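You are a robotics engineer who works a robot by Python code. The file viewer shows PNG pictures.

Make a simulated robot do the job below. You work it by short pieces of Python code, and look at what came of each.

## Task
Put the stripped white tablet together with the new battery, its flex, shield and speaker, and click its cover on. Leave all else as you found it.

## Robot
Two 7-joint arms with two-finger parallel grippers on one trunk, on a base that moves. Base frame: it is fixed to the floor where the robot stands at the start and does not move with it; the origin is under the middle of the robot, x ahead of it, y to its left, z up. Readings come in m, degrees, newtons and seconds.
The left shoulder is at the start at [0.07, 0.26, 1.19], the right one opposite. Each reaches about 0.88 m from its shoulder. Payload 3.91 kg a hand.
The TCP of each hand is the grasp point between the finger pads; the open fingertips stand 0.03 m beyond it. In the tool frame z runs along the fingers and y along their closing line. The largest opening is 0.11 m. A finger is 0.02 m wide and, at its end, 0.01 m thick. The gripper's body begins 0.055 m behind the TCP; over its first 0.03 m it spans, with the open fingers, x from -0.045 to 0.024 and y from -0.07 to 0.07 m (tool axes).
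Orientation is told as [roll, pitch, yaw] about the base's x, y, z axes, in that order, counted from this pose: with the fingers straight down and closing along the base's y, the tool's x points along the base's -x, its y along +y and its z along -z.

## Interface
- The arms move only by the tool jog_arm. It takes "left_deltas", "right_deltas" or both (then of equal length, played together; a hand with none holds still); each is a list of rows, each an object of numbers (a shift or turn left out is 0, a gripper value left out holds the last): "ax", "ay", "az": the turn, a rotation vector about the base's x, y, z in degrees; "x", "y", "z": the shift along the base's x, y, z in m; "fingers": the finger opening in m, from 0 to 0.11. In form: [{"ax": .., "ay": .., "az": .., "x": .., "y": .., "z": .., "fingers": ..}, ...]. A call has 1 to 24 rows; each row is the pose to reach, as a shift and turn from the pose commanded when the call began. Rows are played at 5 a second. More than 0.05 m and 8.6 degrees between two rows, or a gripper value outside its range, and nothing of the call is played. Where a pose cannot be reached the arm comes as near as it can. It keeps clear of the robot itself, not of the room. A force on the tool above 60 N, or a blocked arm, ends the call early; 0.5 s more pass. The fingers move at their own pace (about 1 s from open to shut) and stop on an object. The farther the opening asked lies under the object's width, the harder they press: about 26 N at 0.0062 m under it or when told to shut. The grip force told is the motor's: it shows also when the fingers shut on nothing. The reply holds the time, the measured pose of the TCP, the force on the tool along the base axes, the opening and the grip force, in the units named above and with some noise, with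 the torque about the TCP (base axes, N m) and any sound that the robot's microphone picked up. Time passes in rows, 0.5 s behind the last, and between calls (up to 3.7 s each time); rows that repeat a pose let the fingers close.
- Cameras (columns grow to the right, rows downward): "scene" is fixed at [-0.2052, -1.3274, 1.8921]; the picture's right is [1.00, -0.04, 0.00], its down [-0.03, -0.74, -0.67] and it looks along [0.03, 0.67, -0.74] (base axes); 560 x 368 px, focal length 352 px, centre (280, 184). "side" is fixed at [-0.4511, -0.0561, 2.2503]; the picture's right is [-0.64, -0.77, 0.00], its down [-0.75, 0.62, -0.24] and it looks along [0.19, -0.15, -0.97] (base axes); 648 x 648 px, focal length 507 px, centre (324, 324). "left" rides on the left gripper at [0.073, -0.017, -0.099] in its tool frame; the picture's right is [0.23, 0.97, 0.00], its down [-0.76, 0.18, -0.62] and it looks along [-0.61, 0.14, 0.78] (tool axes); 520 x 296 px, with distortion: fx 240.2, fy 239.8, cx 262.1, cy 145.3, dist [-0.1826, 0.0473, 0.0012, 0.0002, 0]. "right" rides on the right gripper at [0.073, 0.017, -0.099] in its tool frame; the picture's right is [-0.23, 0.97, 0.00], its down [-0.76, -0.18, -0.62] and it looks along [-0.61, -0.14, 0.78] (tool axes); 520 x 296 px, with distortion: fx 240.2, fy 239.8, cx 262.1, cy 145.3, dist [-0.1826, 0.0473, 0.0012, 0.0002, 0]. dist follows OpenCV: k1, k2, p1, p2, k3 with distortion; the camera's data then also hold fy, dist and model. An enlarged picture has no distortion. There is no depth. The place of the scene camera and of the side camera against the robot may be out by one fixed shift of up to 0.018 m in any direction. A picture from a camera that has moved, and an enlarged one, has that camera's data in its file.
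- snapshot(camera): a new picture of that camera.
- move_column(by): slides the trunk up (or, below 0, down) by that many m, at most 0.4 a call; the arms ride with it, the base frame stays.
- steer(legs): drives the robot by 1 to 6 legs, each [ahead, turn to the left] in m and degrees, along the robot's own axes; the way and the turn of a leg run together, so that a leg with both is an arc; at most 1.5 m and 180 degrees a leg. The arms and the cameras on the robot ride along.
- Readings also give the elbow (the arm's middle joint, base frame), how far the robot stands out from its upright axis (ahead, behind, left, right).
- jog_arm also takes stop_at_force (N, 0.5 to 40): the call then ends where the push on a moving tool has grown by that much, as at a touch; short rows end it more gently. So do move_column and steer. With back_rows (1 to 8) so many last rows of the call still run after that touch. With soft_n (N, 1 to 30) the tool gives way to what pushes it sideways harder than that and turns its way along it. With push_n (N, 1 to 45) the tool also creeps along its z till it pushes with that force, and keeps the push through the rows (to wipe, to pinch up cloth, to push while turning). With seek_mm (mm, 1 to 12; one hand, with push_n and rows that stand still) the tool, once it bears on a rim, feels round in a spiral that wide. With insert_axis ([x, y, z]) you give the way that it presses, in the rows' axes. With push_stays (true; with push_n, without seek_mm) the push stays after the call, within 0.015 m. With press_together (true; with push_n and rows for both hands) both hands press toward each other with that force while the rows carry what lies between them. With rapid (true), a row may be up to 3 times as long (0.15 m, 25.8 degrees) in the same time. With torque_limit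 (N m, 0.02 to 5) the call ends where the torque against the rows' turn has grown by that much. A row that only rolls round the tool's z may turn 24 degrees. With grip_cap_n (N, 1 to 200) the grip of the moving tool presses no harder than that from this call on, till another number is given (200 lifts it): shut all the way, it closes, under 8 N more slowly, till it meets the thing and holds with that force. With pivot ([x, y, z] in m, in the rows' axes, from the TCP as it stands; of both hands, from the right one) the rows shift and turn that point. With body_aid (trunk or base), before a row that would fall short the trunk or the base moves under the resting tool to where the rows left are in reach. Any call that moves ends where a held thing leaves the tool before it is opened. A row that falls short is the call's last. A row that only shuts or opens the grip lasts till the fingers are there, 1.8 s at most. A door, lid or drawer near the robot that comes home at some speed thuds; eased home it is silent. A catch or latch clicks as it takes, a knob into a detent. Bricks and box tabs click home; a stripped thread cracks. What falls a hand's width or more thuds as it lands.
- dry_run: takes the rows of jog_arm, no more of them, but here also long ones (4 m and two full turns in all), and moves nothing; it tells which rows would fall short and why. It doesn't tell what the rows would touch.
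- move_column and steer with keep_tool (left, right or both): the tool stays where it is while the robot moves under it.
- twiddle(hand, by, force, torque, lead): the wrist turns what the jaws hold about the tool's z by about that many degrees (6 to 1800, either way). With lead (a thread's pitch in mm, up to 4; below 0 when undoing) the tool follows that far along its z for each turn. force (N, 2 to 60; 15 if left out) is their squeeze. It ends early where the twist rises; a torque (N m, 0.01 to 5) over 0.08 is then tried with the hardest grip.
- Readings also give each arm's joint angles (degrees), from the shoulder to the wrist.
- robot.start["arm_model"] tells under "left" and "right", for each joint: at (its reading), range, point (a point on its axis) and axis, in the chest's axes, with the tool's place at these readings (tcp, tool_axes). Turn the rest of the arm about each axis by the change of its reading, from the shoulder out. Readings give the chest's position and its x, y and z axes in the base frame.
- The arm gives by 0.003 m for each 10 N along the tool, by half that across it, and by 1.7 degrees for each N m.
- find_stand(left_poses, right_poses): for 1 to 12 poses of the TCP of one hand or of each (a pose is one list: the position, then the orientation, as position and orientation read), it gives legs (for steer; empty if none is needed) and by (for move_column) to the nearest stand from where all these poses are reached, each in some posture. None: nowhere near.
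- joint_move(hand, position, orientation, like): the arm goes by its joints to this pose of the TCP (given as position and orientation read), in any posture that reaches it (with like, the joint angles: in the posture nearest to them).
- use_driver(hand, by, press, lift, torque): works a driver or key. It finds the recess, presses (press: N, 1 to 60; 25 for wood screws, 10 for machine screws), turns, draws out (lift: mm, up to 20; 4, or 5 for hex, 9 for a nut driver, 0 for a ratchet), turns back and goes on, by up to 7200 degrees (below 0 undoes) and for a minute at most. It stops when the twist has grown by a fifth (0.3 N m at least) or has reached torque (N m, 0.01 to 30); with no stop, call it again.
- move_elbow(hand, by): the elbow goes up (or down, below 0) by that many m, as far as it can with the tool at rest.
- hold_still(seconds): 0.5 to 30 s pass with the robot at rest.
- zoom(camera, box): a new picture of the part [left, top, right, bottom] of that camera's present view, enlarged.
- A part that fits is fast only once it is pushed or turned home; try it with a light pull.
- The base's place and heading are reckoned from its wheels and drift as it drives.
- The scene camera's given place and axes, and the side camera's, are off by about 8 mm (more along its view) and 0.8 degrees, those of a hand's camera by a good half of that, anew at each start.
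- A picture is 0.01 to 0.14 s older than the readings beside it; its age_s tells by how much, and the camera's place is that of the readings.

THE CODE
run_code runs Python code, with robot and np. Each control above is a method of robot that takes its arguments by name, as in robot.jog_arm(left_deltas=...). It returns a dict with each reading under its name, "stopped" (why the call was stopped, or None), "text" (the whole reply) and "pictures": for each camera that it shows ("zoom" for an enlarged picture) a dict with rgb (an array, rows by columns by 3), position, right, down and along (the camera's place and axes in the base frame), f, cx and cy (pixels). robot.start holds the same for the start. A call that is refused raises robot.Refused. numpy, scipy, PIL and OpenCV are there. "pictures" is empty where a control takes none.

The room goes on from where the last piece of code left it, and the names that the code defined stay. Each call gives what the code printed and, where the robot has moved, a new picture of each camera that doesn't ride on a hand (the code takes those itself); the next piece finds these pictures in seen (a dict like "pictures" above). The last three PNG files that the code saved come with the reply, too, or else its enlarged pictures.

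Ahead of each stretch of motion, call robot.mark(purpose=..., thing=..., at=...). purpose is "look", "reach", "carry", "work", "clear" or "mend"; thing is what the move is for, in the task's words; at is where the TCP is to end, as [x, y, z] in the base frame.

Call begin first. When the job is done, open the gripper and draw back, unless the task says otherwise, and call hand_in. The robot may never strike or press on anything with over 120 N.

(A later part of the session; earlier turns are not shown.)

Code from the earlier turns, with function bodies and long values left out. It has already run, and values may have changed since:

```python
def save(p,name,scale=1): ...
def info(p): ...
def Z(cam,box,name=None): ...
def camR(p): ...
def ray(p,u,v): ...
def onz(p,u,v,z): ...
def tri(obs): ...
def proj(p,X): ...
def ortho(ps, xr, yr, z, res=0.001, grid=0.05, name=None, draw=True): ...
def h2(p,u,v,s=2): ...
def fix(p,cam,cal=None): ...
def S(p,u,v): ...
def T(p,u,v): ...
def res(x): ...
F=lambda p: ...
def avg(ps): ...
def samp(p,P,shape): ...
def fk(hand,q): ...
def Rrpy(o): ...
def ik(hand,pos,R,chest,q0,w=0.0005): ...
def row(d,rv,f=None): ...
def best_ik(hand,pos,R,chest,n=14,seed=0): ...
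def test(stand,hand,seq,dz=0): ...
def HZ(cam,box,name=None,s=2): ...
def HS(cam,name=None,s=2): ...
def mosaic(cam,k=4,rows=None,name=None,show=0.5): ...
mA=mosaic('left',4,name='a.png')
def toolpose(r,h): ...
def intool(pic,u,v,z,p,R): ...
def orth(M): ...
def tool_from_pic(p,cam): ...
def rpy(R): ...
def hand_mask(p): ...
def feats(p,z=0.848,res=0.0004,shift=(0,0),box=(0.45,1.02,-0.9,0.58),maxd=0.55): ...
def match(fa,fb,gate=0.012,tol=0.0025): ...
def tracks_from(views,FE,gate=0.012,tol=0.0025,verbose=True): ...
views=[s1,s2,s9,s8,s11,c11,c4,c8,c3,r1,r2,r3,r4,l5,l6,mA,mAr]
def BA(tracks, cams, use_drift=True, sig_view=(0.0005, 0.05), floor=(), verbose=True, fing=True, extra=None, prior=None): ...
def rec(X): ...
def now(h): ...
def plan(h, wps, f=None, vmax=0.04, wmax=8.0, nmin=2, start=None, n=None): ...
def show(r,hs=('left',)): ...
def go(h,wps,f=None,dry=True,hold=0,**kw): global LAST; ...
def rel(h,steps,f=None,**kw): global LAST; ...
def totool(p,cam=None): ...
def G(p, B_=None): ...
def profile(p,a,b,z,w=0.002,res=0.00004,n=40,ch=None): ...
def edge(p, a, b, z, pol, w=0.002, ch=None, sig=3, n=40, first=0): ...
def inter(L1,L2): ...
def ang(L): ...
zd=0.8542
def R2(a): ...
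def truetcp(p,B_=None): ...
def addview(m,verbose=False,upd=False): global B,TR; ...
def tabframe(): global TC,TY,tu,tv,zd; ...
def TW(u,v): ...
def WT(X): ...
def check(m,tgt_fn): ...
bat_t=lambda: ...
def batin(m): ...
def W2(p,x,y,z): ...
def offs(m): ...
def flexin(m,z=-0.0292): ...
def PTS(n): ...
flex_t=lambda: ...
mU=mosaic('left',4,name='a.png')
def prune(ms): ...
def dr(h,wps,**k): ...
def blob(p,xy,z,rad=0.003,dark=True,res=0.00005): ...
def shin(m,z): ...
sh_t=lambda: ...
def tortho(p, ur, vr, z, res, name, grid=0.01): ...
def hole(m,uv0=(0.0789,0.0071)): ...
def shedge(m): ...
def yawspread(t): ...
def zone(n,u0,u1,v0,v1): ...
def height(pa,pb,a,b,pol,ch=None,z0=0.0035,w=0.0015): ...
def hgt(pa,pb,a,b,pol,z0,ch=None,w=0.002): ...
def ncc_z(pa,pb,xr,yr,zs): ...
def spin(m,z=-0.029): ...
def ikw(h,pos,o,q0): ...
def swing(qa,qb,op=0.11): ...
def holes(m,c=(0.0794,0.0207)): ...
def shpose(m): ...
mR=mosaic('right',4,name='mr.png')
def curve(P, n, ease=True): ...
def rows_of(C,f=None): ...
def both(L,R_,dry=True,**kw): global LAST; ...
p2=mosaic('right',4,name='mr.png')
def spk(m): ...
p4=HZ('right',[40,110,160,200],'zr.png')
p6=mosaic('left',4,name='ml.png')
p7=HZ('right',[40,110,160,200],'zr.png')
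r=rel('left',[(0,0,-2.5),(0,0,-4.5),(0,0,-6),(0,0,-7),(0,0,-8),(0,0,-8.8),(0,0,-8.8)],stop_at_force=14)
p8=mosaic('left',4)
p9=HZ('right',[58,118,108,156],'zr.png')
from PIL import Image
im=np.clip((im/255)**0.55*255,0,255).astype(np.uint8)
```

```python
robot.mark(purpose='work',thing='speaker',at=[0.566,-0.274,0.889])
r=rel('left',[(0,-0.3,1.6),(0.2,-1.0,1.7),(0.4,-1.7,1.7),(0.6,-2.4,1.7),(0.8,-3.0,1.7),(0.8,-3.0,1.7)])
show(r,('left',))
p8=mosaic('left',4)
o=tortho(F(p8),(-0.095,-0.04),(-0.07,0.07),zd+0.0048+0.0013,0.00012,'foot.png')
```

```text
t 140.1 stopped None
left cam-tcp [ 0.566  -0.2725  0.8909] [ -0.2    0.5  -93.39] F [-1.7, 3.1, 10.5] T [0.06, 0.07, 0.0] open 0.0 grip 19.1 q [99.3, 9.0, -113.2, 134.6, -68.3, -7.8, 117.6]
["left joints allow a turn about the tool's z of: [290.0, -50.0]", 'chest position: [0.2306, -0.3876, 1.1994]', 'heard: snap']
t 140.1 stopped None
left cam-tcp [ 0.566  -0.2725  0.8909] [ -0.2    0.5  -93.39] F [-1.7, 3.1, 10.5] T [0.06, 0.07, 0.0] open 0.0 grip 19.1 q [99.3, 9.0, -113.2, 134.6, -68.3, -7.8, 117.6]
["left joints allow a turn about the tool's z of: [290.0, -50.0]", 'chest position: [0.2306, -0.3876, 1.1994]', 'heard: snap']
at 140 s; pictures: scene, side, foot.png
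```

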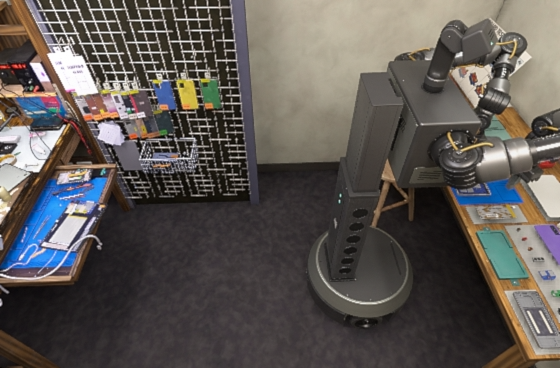

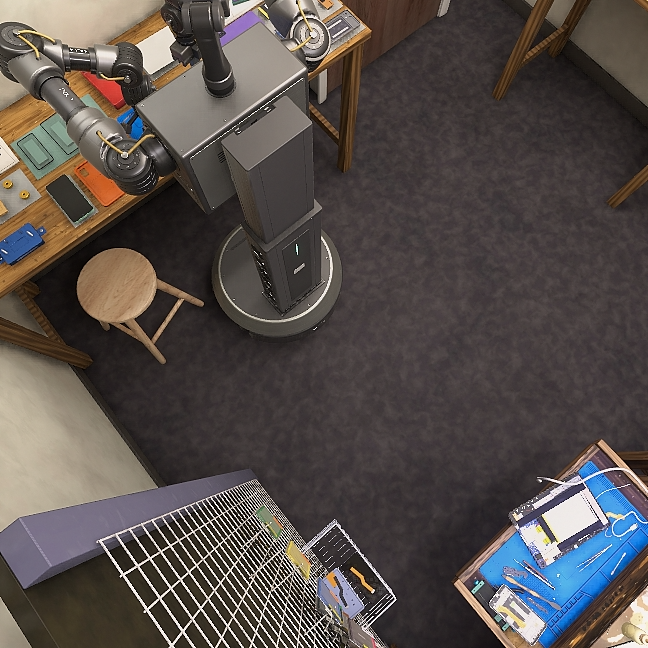

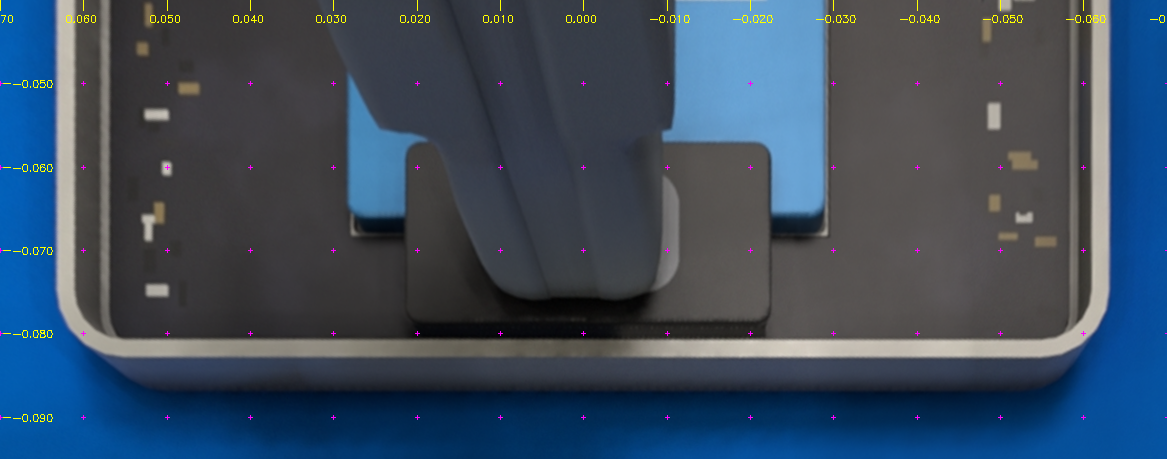

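```python
pl=now('left')[0]; pr=now('right')[0]
tl=np.r_[TW(0.055,0.012),0.8985]+np.array([0,0.0008,0])
dl=(tl-pl)*1e3; dl[2]+=2.5
print(pl,tl,dl,pr)
CL=np.vstack([[[-0.2,0.5,3,0],[-0.3,0.7,9,0]],curve([[-0.3,0.7,9,0],[0,-15,19,0],[dl[0]*0.9,dl[1]+15,19,0],[*dl,0]],8)])
CR=curve([[0,0,0,0],[80,-50,25,15]],10)
print(np.round(CL,1))
d=robot.dry_run(left_deltas=rows_of(CL),right_deltas=rows_of(CR)); print(d['text'])
# stored views of the cover
cands=[]
for k,v in list(globals().items()):
    if isinstance(v,dict) and 'rgb' in v and 'cam' in v and len(k)>1:
        try:
            g=F(v); X=np.array([[0.903,-0.379,0.865],[0.778,-0.377,0.865],[0.898,-0.59,0.865],[0.773,-0.587,0.865]])
            ok=[]
            for x in X:
                u_,v_=proj(g,x)[:2]
                H,W=v['rgb'].shape[:2]
                dz=np.dot(x-np.array(g['position']),g['along'])
                ok.append(int(dz>0 and 0<=u_<W and 0<=v_<H))
            if sum(ok)>=2: print(k,v['cam'],ok,v['rgb'].shape,np.round(g['position'],2))
        except Exception as e: pass
```

```text
[ 0.566  -0.2725  0.8909] [ 0.5706 -0.3935  0.8985] [   4.6227 -121.0469   10.0939] [ 0.6499 -0.4861  0.9494]
[[  -0.2    0.5    3.     0. ]
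 [  -0.3    0.7    9.     0. ]
 [  -0.2   -7.9   16.1    0. ]
 [   0.2  -21.1   19.     0. ]
 [   0.9  -39.    19.     0. ]
 [   1.9  -59.8   19.     0. ]
 [   3.   -80.7   19.     0. ]
 [   3.9  -98.8   19.     0. ]
 [   4.4 -112.3   16.8    0. ]
 [   4.6 -121.    10.1    0. ]]
every row is in reach
at 140 s; pictures: scene, side
```

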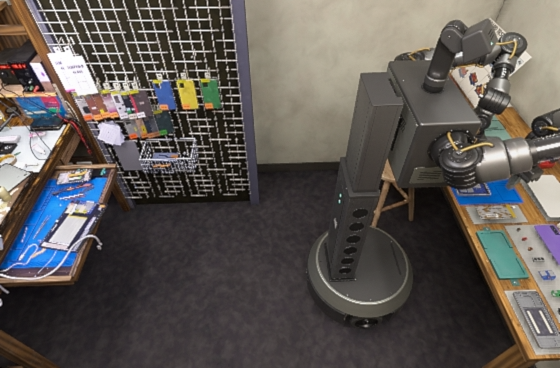

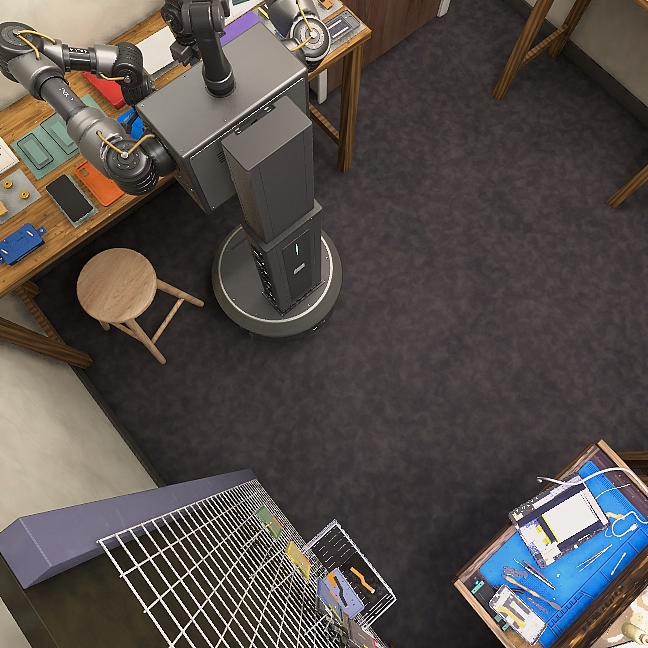

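```python
robot.mark(purpose='mend',thing='battery',at=[0.571,-0.394,0.887])
r=robot.jog_arm(left_deltas=rows_of(CL),right_deltas=rows_of(CR)); LAST=r
show(r,('left','right'))
q1=mosaic('left',4,name='ml.png'); q2=mosaic('right',4,name='mr.png')
addview(q1); tabframe()
T,Rm=truetcp(q1); print(np.array(WT(T+Rm@np.array([0,0,0.031])))*1e3,(T[2]-0.0314-zd)*1e3)
```

```text
t 142.5 stopped None
left cam-tcp [ 0.5698 -0.3969  0.898 ] [ -0.23   0.38 -93.36] F [-0.8, 0.1, -0.3] T [0.01, -0.01, -0.01] open 0.0 grip 19.4 q [99.9, -8.3, -108.3, 117.9, -68.3, 0.1, 120.0]
right cam-tcp [ 0.7295 -0.5365  0.9746] [  -0.27   -0.05 -149.45] F [0.5, -0.1, -0.2] T [-0.01, -0.02, 0.0] open 0.0 grip 18.4 q [117.4, 18.1, -124.9, 110.2, -57.2, 16.2, -30.6]
["left joints allow a turn about the tool's z of: [290.0, -50.0]", "right joints allow a turn about the tool's z of: [200.0, -140.0]", 'chest position: [0.2312, -0.3886, 1.1975]']
adjusted tcp [ 0.5716 -0.3973  0.8963] [ -0.2    0.41 -93.37] n 208
tablet [ 0.5617 -0.3387] 266.85 0.8533
[57.7308 13.0372] 11.678480199881381
at 143 s; pictures: scene, side, ml.png, mr.png
```

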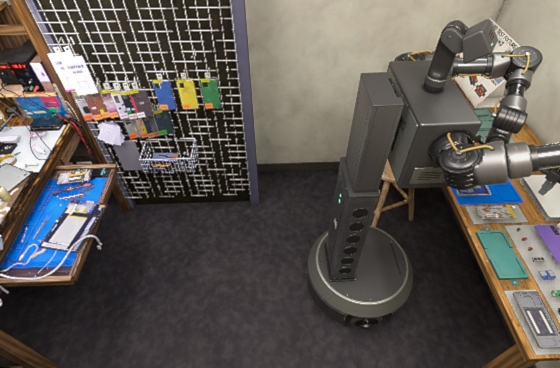

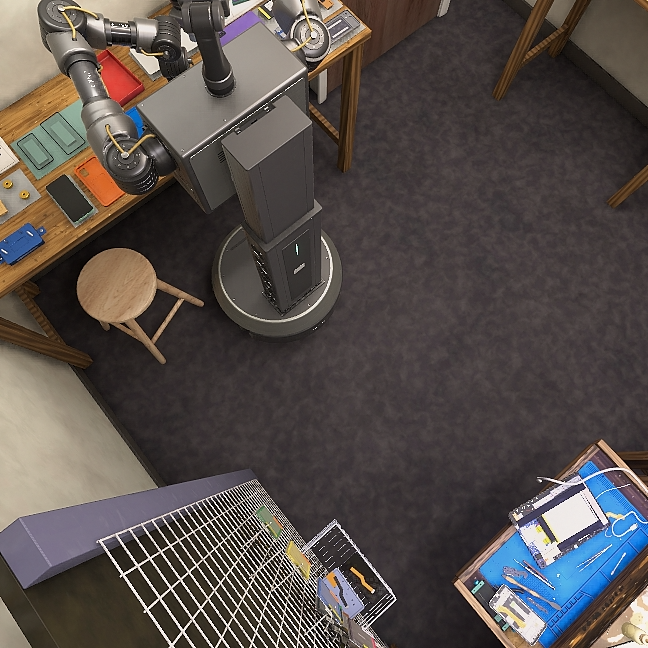

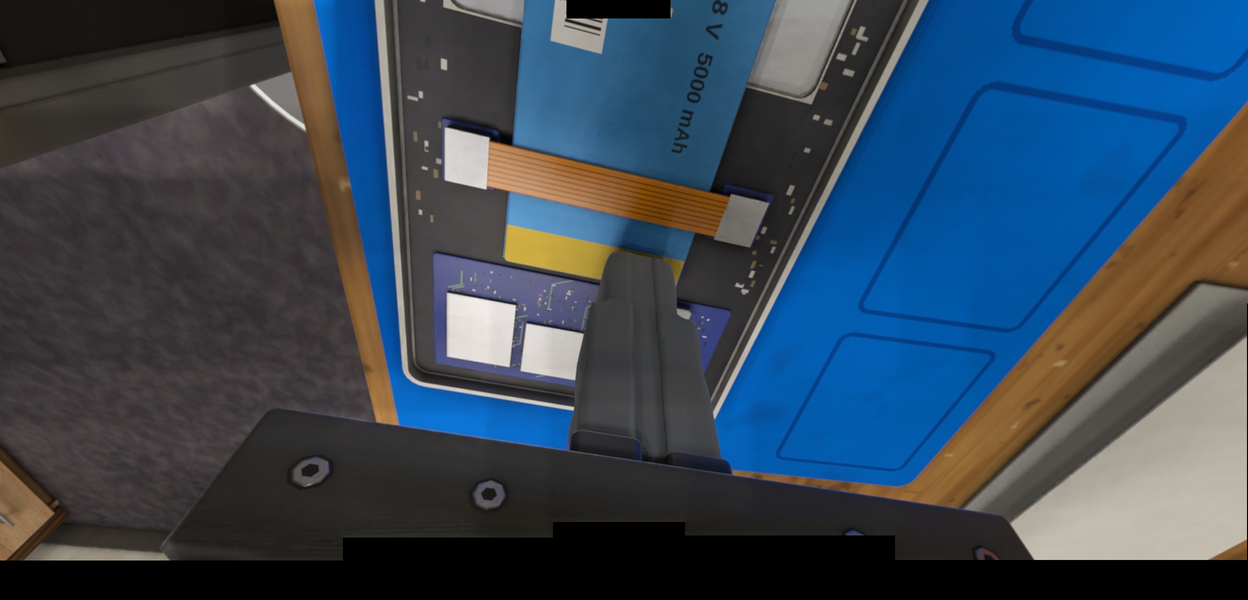

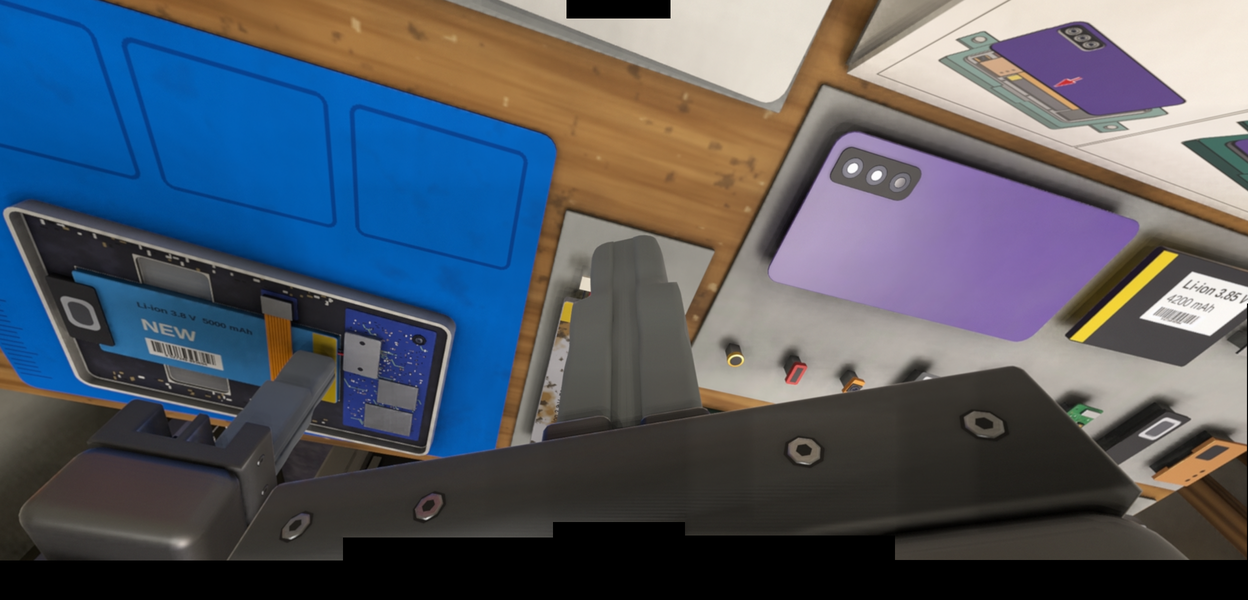

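```python
robot.mark(purpose='mend',thing='battery',at=[0.570,-0.394,0.888])
r=rel('left',[(0,2.0,-3),(0,2.6,-6),(0,2.6,-8),(0,2.6,-9.5),(0,2.6,-10.7),(0,2.6,-11.8),(0,2.6,-12.6),(0,2.6,-12.6)],stop_at_force=15)
show(r,('left',))
```

```text
t 144.3 stopped None
left cam-tcp [ 0.571  -0.3935  0.8884] [ -0.03   0.26 -93.29] F [0.0, 0.3, 9.6] T [-0.06, 0.05, 0.02] open 0.0 grip 19.0 q [98.7, -7.9, -109.2, 118.0, -68.1, -1.5, 119.5]
["left joints allow a turn about the tool's z of: [290.0, -50.0]", 'chest position: [0.2317, -0.3888, 1.1979]']
t 144.3 stopped None
left cam-tcp [ 0.571  -0.3935  0.8884] [ -0.03   0.26 -93.29] F [0.0, 0.3, 9.6] T [-0.06, 0.05, 0.02] open 0.0 grip 19.0 q [98.7, -7.9, -109.2, 118.0, -68.1, -1.5, 119.5]
["left joints allow a turn about the tool's z of: [290.0, -50.0]", 'chest position: [0.2317, -0.3888, 1.1979]']
at 144 s; pictures: scene, side
```

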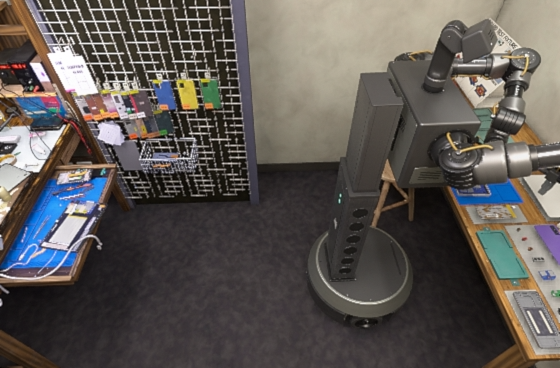

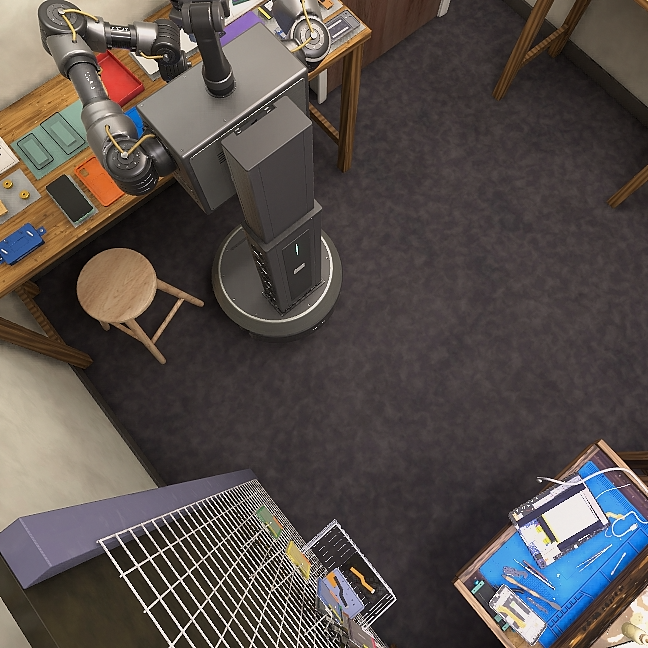

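```python
r=rel('left',[(0,0,-0.8),(0,0,-1.5),(0,0,-2.2),(0,0,-2.2)],stop_at_force=12)
show(r,('left',))
q3=mosaic('left',4,name='ml.png')
```

```text
t 145.3 stopped None
left cam-tcp [ 0.571  -0.3934  0.8883] [  0.     0.2  -93.29] F [0.5, 3.1, 18.2] T [-0.01, -0.02, 0.01] open 0.0 grip 20.0 q [98.6, -7.9, -109.2, 118.0, -68.1, -1.6, 119.4]
["left joints allow a turn about the tool's z of: [290.0, -50.0]", 'chest position: [0.2314, -0.3887, 1.198]']
t 145.3 stopped None
left cam-tcp [ 0.571  -0.3934  0.8883] [  0.     0.2  -93.29] F [0.5, 3.1, 18.2] T [-0.01, -0.02, 0.01] open 0.0 grip 20.0 q [98.6, -7.9, -109.2, 118.0, -68.1, -1.6, 119.4]
["left joints allow a turn about the tool's z of: [290.0, -50.0]", 'chest position: [0.2314, -0.3887, 1.198]']
at 145 s; pictures: scene, side, ml.png
```

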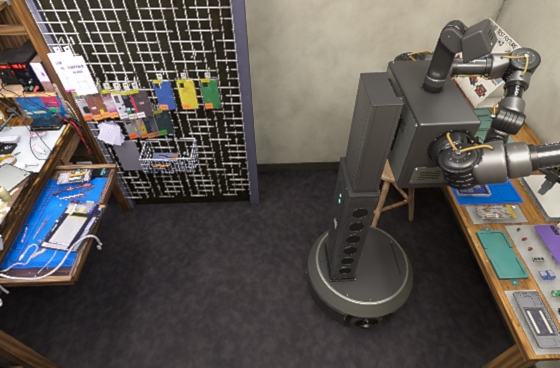

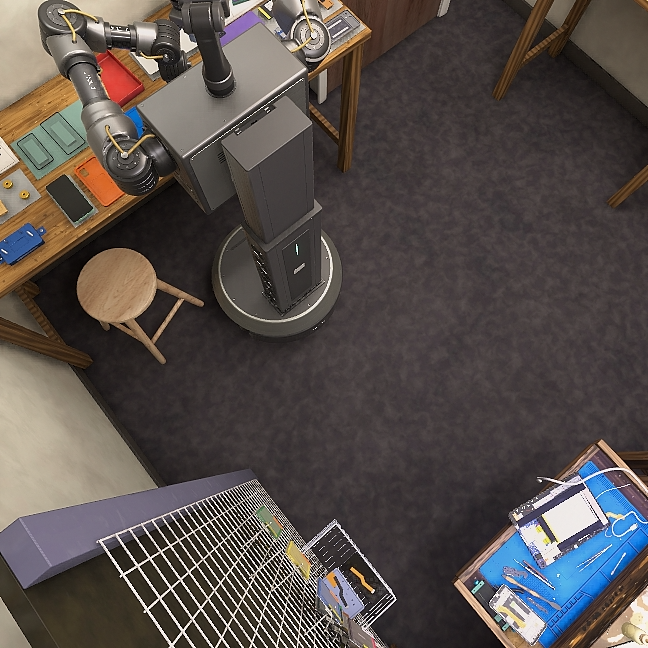

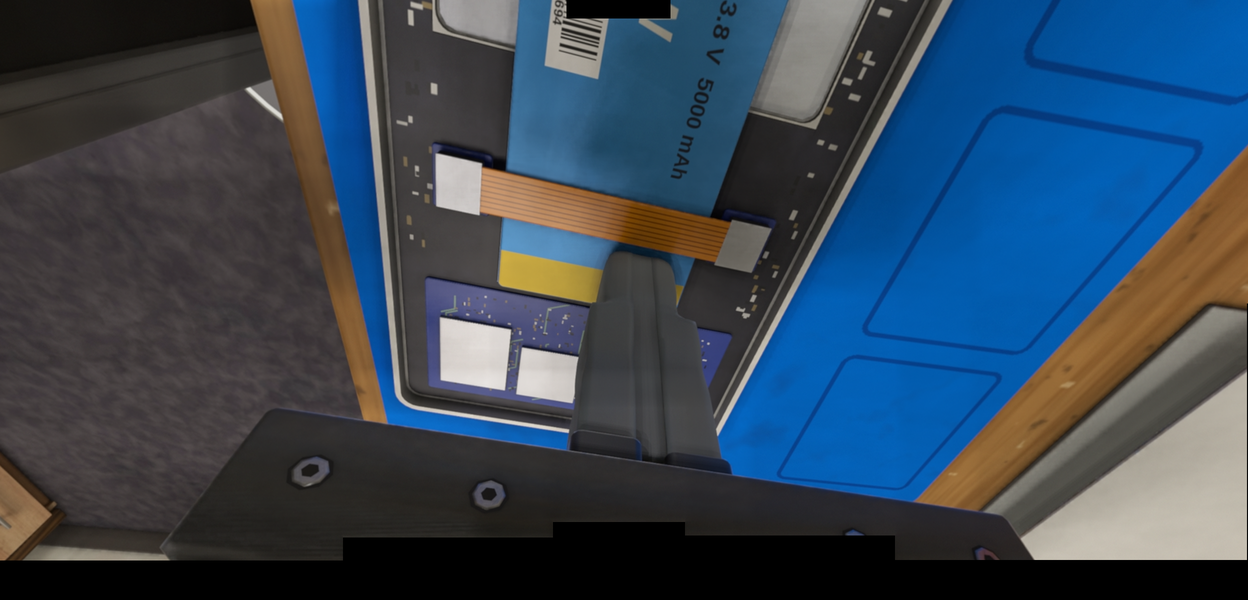

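```python
import cv2
def shift(a,b,box):
    x0,y0,x1,y1=box
    A=cv2.cvtColor(a,cv2.COLOR_RGB2GRAY).astype(np.float32);B_=cv2.cvtColor(b,cv2.COLOR_RGB2GRAY).astype(np.float32)
    A=cv2.GaussianBlur(A,(0,0),1);B_=cv2.GaussianBlur(B_,(0,0),1)
    W=np.array([[1,0,x0],[0,1,y0]],np.float32)
    try:
        cc,W=cv2.findTransformECC(A[y0:y1,x0:x1],B_,W,cv2.MOTION_TRANSLATION,(3,200,1e-7),None,1)
    except Exception as e: return None
    return np.round([W[0,2]-x0,W[1,2]-y0,cc],3)
print(p4['rgb'].shape,p7['rgb'].shape)
for nm,b in dict(deck1=(290,0,400,25),hole=(220,3,270,45),deck2=(235,200,300,230),text=(245,80,420,110),new=(255,108,345,140),bar=(270,140,395,178),flexfar=(412,28,472,66),flexnear=(460,202,508,230),flexmid=(435,90,495,150)).items():
    print(nm,shift(p4['rgb'],p7['rgb'],b))
print('mm per px', np.linalg.norm(np.array(p4['position'])-np.r_[TW(0,0),zd])/p4['f']*1e3)
addview(q2); addview(q3); tabframe()
for m in (mR,p2,q2):
    try: print(shpose(m), holes(m))
    except Exception as e: print(repr(e))
```

```text
(295, 520, 3) (295, 520, 3)
deck1 [ 0.067 -0.353  0.989]
hole [-0.004 -0.337  0.994]
deck2 [-0.05  -0.224  0.987]
text [ 0.06  -0.255  0.989]
new [ 0.033 -0.248  0.998]
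bar [-0.011 -0.252  0.997]
flexfar [ 0.128 -0.296  0.999]
flexnear [ 0.025 -0.234  0.999]
flexmid [ 0.053 -0.307  0.999]
mm per px 0.4380786701106986
adjusted tcp [ 0.7311 -0.5367  0.9742] [  -0.31    0.07 -149.49] n 474
adjusted tcp [ 0.5713 -0.3932  0.8876] [ -0.03   0.13 -93.39] n 221
tablet [ 0.5615 -0.3388] 266.83 0.8534
far end v 36.93 angle -1.3 head edge u 89.57
shield [79.5012 20.7698] yaw -1.22 len 21.97
None None
far end v 37.13 angle -0.95 head edge u 89.79
shield [79.3125 20.6338] yaw -1.25 len 21.93
None None
far end v 37.25 angle -0.58 head edge u 89.76
shield [79.291 20.557] yaw -1.08 len 21.94
None None
at 145 s; pictures: none, as the robot has not moved
```

```python
robot.mark(purpose='mend',thing='speaker',at=[0.565,-0.271,0.890])
C=np.vstack([[[0,0.3,5,0],[0,0.5,12,0]],curve([[0,0.5,12,0],[-0.7,14,21,0],[-5.5,107,21,0],[-6.3,122.4,12,0]],8)])
rows=rows_of(C)
for i,rw in enumerate(rows): rw['ax']=-2.0*min(1,max(0,(i-1)/7))
print(robot.dry_run(left_deltas=rows)['text'])
r=robot.jog_arm(left_deltas=rows); LAST=r
show(r,('left',))
q4=mosaic('left',4)
addview(q4); tabframe()
T,Rm=truetcp(q4); print(np.array(WT(T+Rm@np.array([0,0,0.031])))*1e3,(T[2]-0.0314-zd)*1e3)
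o=tortho(G(q4),(-0.095,-0.04),(-0.07,0.07),zd+0.0047,0.00012,'foot.png')
```

```text
every row is in reach
t 147.7 stopped None
left cam-tcp [ 0.5652 -0.2706  0.8945] [  0.02  -1.54 -93.4 ] F [0.9, 0.8, 0.1] T [0.02, 0.03, 0.02] open 0.0 grip 19.8 q [99.5, 11.2, -112.1, 136.4, -67.8, -8.6, 117.1]
["left joints allow a turn about the tool's z of: [290.0, -50.0]", 'chest position: [0.232, -0.3883, 1.1973]']
adjusted tcp [ 0.5656 -0.2709  0.8936] [  0.05  -1.56 -93.43] n 213
tablet [ 0.5615 -0.3388] 266.83 0.8535
[-67.1866   0.3815] 8.693126877796331
at 148 s; pictures: scene, side, foot.png
```

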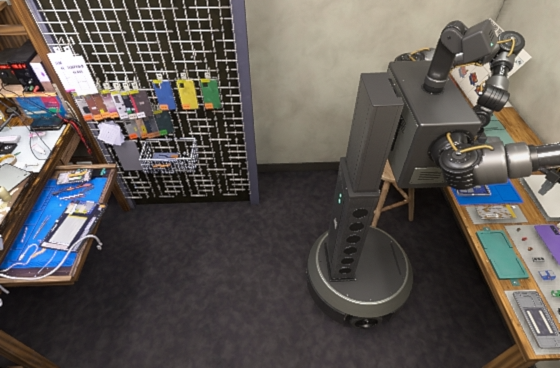

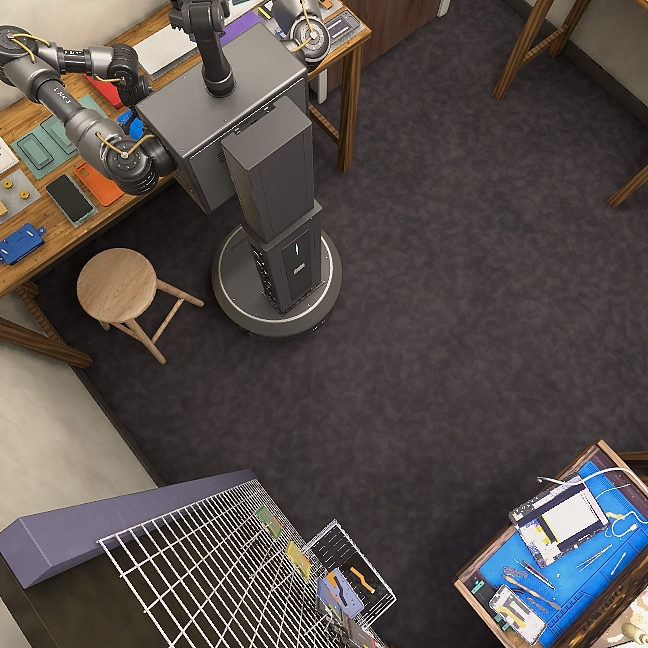

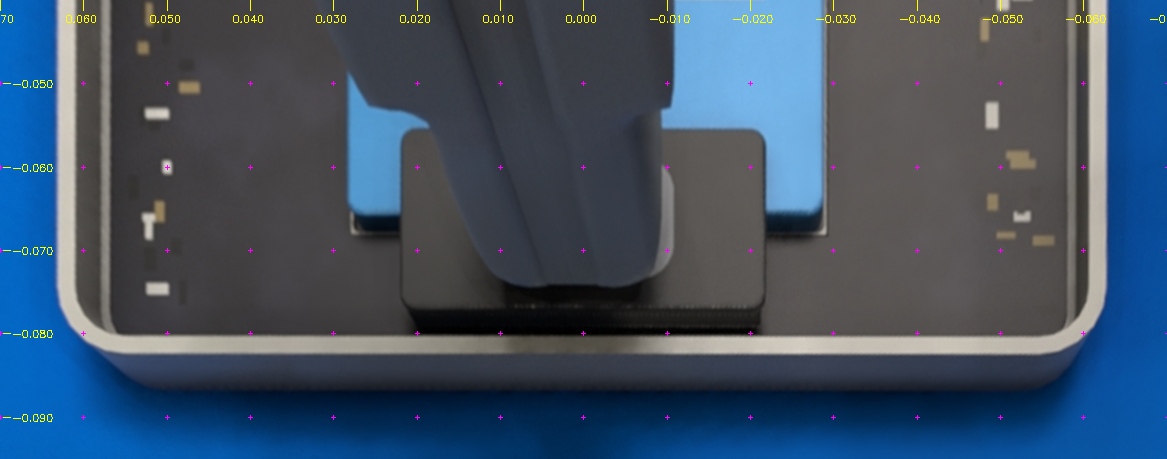

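```python
r=rel('left',[(0,0,-2.5),(0,0,-4.0),(0,0,-5.2),(0,0,-6.2),(0,0,-7.0),(0,0,-7.0)],stop_at_force=12)
show(r,('left',))
q5=mosaic('left',4)
def spkpose(g,z=None):
    z=zd+0.0047 if z is None else z
    # edges of the speaker's top and of the rim, in the tablet frame
    out={}
    for nm,(a,b,pol) in dict(lipL=((-0.0555,0.0135),(-0.0555,0.019),1),lipR=((-0.0555,-0.019),(-0.0555,-0.0135),1)).items():
        pass
    return out
o=tortho(F(q5),(-0.095,-0.04),(-0.07,0.07),zd+0.0047+0.0009,0.00012,'foot.png')
```

```text
t 149.1 stopped None
left cam-tcp [ 0.5659 -0.2708  0.8906] [  0.27  -1.3  -93.31] F [2.4, 0.8, 8.6] T [0.09, -0.1, -0.01] open 0.0 grip 19.7 q [98.9, 10.9, -112.5, 136.1, -68.0, -9.4, 117.1]
["left joints allow a turn about the tool's z of: [290.0, -50.0]", 'chest position: [0.2315, -0.3886, 1.1975]']
t 149.1 stopped None
left cam-tcp [ 0.5659 -0.2708  0.8906] [  0.27  -1.3  -93.31] F [2.4, 0.8, 8.6] T [0.09, -0.1, -0.01] open 0.0 grip 19.7 q [98.9, 10.9, -112.5, 136.1, -68.0, -9.4, 117.1]
["left joints allow a turn about the tool's z of: [290.0, -50.0]", 'chest position: [0.2315, -0.3886, 1.1975]']
at 149 s; pictures: scene, side, foot.png
```

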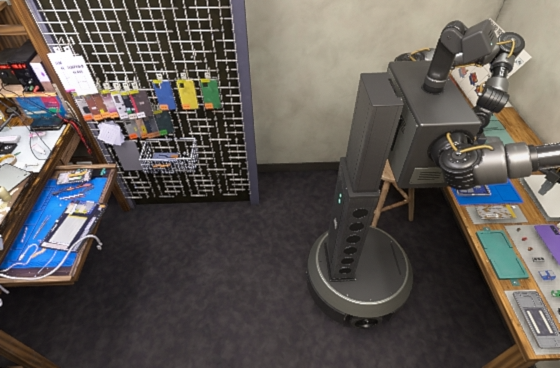

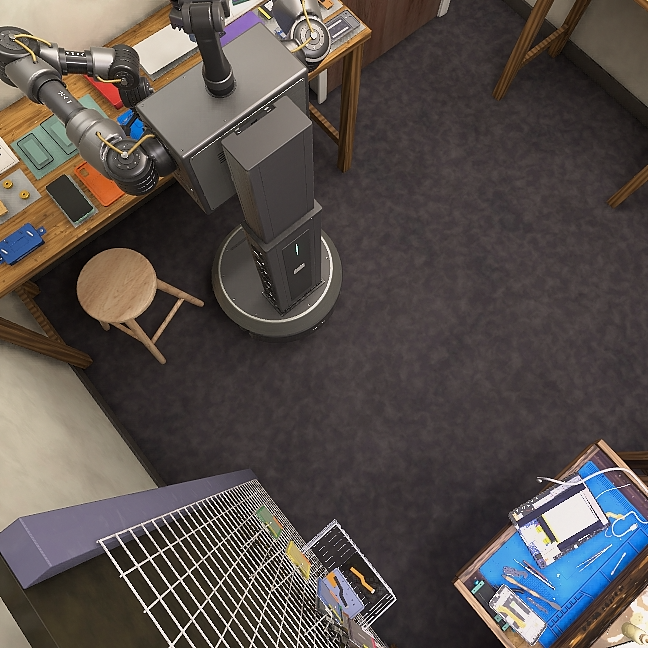

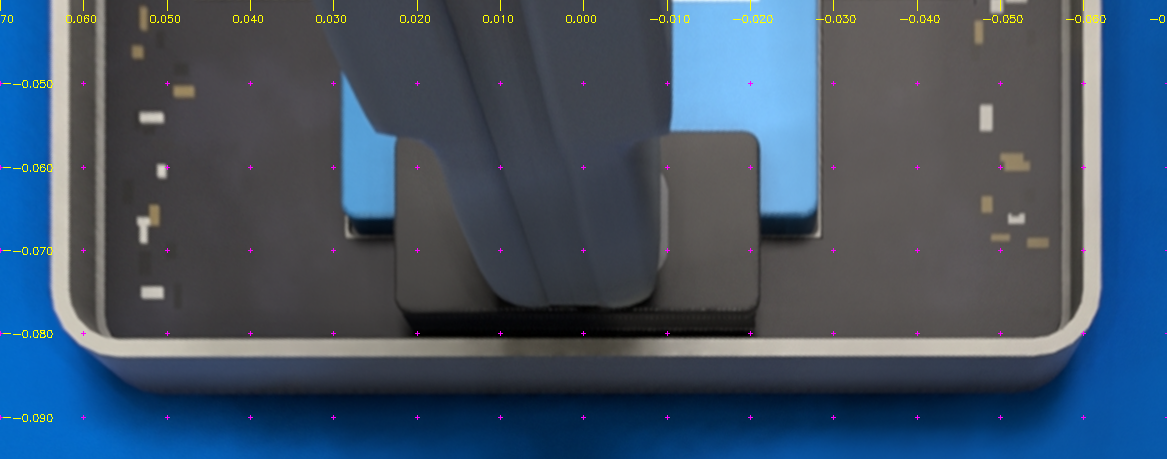

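```python
robot.mark(purpose='work',thing='speaker',at=[0.566,-0.269,0.890])
r=rel('left',[(0.3,0.2,1.6),(0.4,0.9,1.9),(0.4,1.6,1.9),(0.4,2.3,1.9),(0.4,2.3,1.9),(0.4,2.3,1.9)])
show(r,('left',))
q6=mosaic('left',4)
o=tortho(F(q6),(-0.095,-0.04),(-0.07,0.07),zd+0.0047+0.0009,0.00012,'foot.png')
```

```text
t 150.4 stopped None
left cam-tcp [ 0.5645 -0.2702  0.8903] [  0.19  -1.69 -93.44] F [1.1, -1.4, 3.3] T [0.03, -0.02, -0.03] open 0.0 grip 19.4 q [98.9, 11.3, -112.5, 136.4, -67.9, -9.4, 116.9]
["left joints allow a turn about the tool's z of: [290.0, -50.0]", 'chest position: [0.2318, -0.3887, 1.1973]']
t 150.4 stopped None
left cam-tcp [ 0.5645 -0.2702  0.8903] [  0.19  -1.69 -93.44] F [1.1, -1.4, 3.3] T [0.03, -0.02, -0.03] open 0.0 grip 19.4 q [98.9, 11.3, -112.5, 136.4, -67.9, -9.4, 116.9]
["left joints allow a turn about the tool's z of: [290.0, -50.0]", 'chest position: [0.2318, -0.3887, 1.1973]']
at 150 s; pictures: scene, side, foot.png
```

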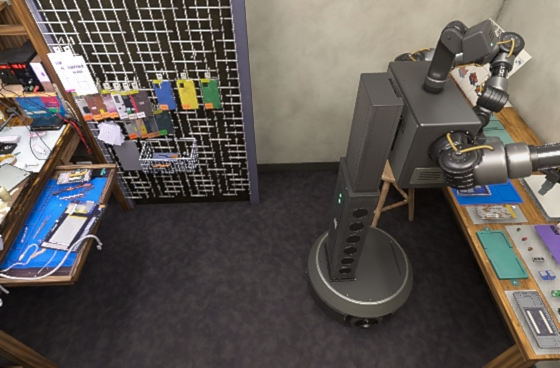

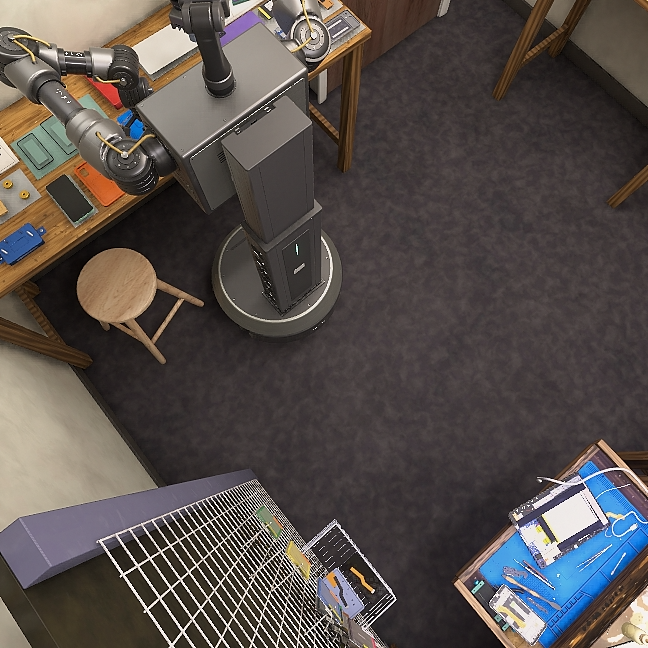

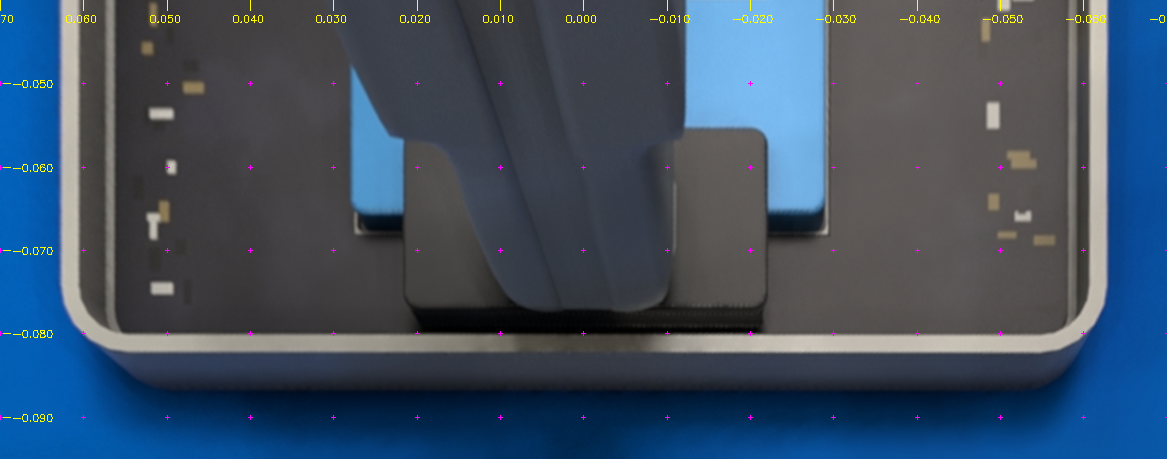

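```python
vn={id(v):k for k,v in list(globals().items()) if isinstance(v,dict) and 'rgb' in v and len(k)>1}
for v in views:
    if v['cam'] in('left','right'):
        g=G(v); X=np.r_[TW(0.079,0.019),zd+0.002]
        uv=np.array(proj(g,X)).ravel(); H,W=v['rgb'].shape[:2]
        d=np.linalg.norm(X-np.array(g['position']))
        if 0<uv[0]<W and 0<uv[1]<H and np.dot(X-g['position'],g['along'])>0: print(vn.get(id(v)),v['cam'],np.round(uv),W,round(d,3),np.round(np.array(WT(g['position']))*1e3),np.round(g['position'][2]-zd,3))
```

```text
Traceback (most recent call last):
  File "code124", line 3, in <module>
    if v['cam'] in('left','right'):
       ~^^^^^^^
KeyError: 'cam'
at 150 s; pictures: none, as the robot has not moved
```

```python
print(views[0].keys(), views[-1].keys())
for v in views:
        g=G(v); X=np.r_[TW(0.079,0.019),zd+0.002]
        uv=np.array(proj(g,X)).ravel(); H,W=v['rgb'].shape[:2]
        d=np.linalg.norm(X-np.array(g['position']))
        if d<0.5 and 0<uv[0]<W and 0<uv[1]<H and np.dot(X-g['position'],g['along'])>0: print(vn.get(id(v)),v.get('cam'),np.round(uv),W,round(d,3),np.round(np.array(WT(g['position']))*1e3),np.round(g['position'][2]-zd,3))
```

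```text
dict_keys(['position', 'right', 'down', 'along', 'f', 'cx', 'cy', 'age_s', 'rgb']) dict_keys(['position', 'right', 'down', 'along', 'f', 'cx', 'cy', 'rgb', 'valid', 'cam', 'tcp', 'ori', 'opening', 'post'])
r1 None [148. 211.] 520 0.337 [ 110. -217.] 0.24
r2 None [291. 187.] 520 0.337 [ 110. -217.] 0.24
r4 None [447. 239.] 520 0.337 [ 110. -217.] 0.24
mA left [1344.  149.] 2496 0.245 [111. -15.] 0.242
mL left [1268.  538.] 2496 0.173 [-6. -4.] 0.151
mU left [1681.  224.] 2496 0.151 [16. 39.] 0.138
m1 left [1267.  525.] 2496 0.162 [ 1. -1.] 0.143
m9 left [1283.  531.] 2496 0.16 [ 2. -4.] 0.14
m13 left [1150.  606.] 2496 0.197 [-34.  32.] 0.163
m19 left [1118.  975.] 2496 0.338 [-201.   -2.] 0.191
n1 right [1114.  378.] 2496 0.318 [143. 122.] 0.296
n3 right [1408.  449.] 2496 0.15 [68. 86.] 0.135
mR right [1416.  434.] 2496 0.159 [63. 88.] 0.145
p1 left [1199. 1024.] 2496 0.264 [-143.  -17.] 0.141
p2 right [977. 656.] 2496 0.253 [132. 173.] 0.195
p3 left [1210. 1057.] 2496 0.262 [-144.  -21.] 0.132
q1 left [1272.  638.] 2496 0.172 [-19.  -7.] 0.141
q2 right [725. 712.] 2496 0.329 [158. 251.] 0.222
q3 left [1268.  686.] 2496 0.168 [-24.  -7.] 0.132
q4 left [1205. 1018.] 2496 0.267 [-149.  -20.] 0.135
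at 150 s; pictures: none, as the robot has not moved
```

```python
ims=[]
for m,z in ((mA,0.0011),(mU,0.0011),(mU,0.003),(mR,0.0044),(mR,0.0025),(p2,0.0044)):
    tortho(G(m),(0.058,0.112),(-0.012,0.046),zd+z,0.00011,'t.png')
    ims.append(np.array(Image.open('t.png').convert('RGB')))
print([i.shape for i in ims])
Image.fromarray(np.vstack([np.hstack(ims[:3]),np.hstack(ims[3:])])).save('t.png')
```

```text
[(491, 528, 3), (491, 528, 3), (491, 528, 3), (491, 528, 3), (491, 528, 3), (491, 528, 3)]
at 150 s; pictures: t.png
```

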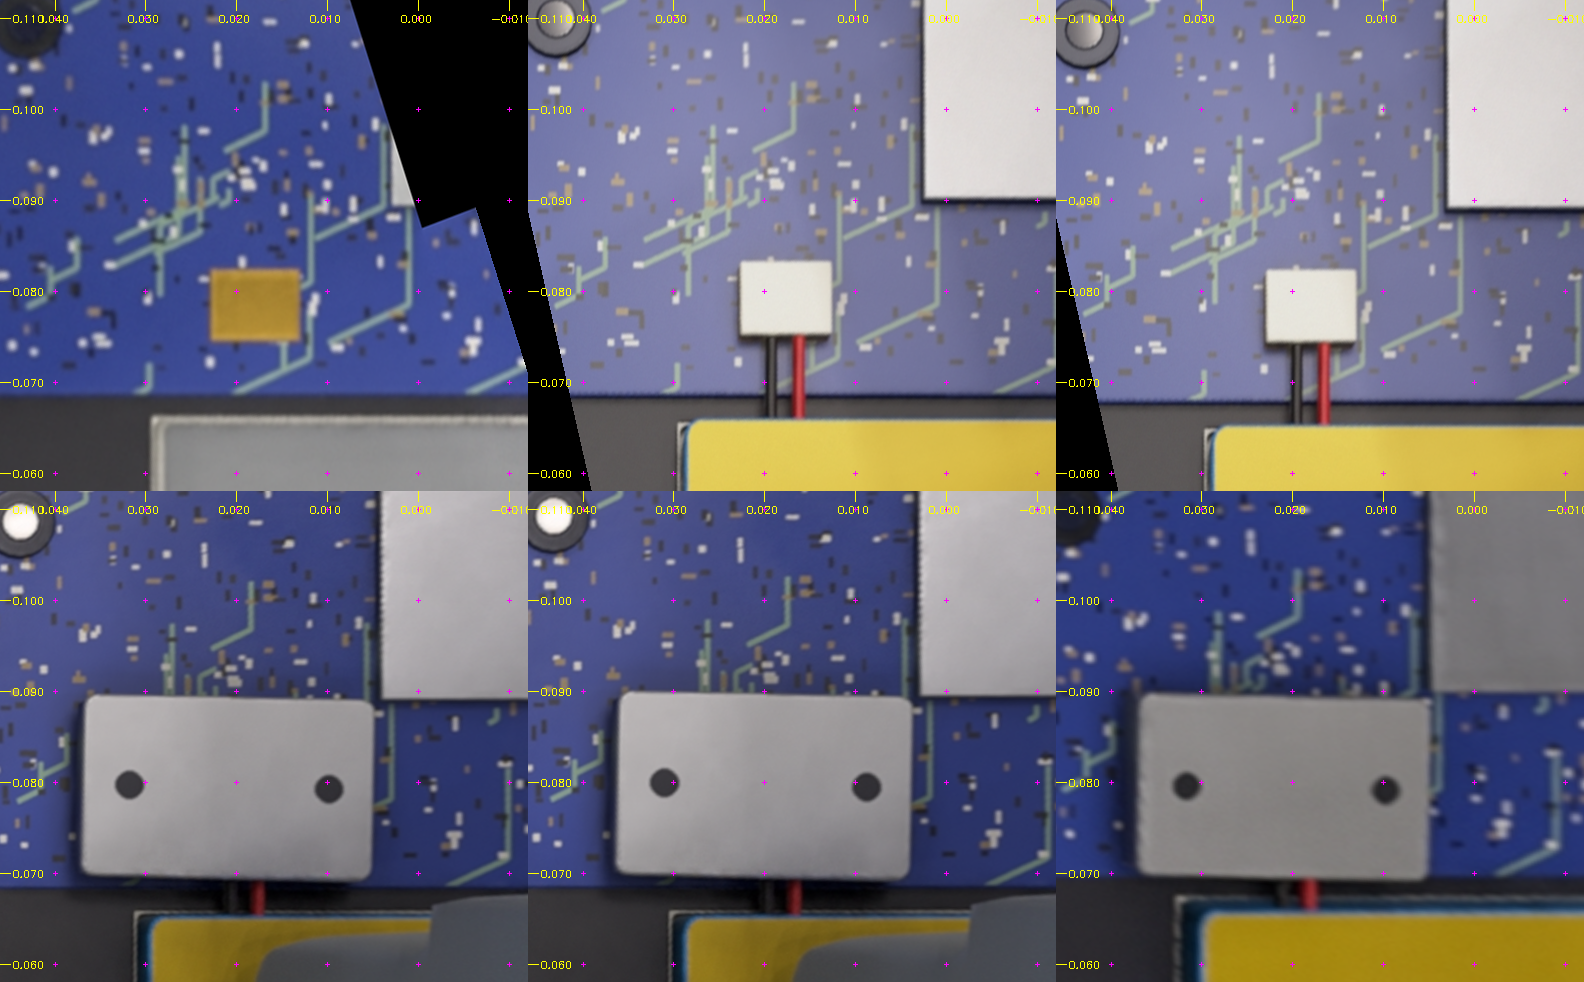

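```python
def crop(m,X,r,s):
    try: g=G(m)
    except Exception: g=F(m)
    uv=np.array(proj(g,X)).ravel(); u_,v_=int(uv[0]),int(uv[1])
    im=m['rgb'][max(0,v_-r):v_+r,max(0,u_-int(1.4*r)):u_+int(1.4*r)].astype(float)
    im=np.clip((im/255)**0.6*255,0,255).astype(np.uint8)
    return np.array(Image.fromarray(im).resize((int(s*1.4),s),Image.BICUBIC))
X=np.r_[TW(0.079,0.020),zd+0.003]
L=[]
for nm in ['m1','m2','m3','m5','m7','m8','m9','m10','m11','m12','m13','n3']:
    im=crop(globals()[nm],X,130,330).copy()
    cv2.putText(im,nm,(5,20),0,0.7,(255,255,0),2); L.append(im)
Image.fromarray(np.vstack([np.hstack(L[i:i+4]) for i in (0,4,8)])).save('t.png')
```

```text
at 150 s; pictures: t.png
```

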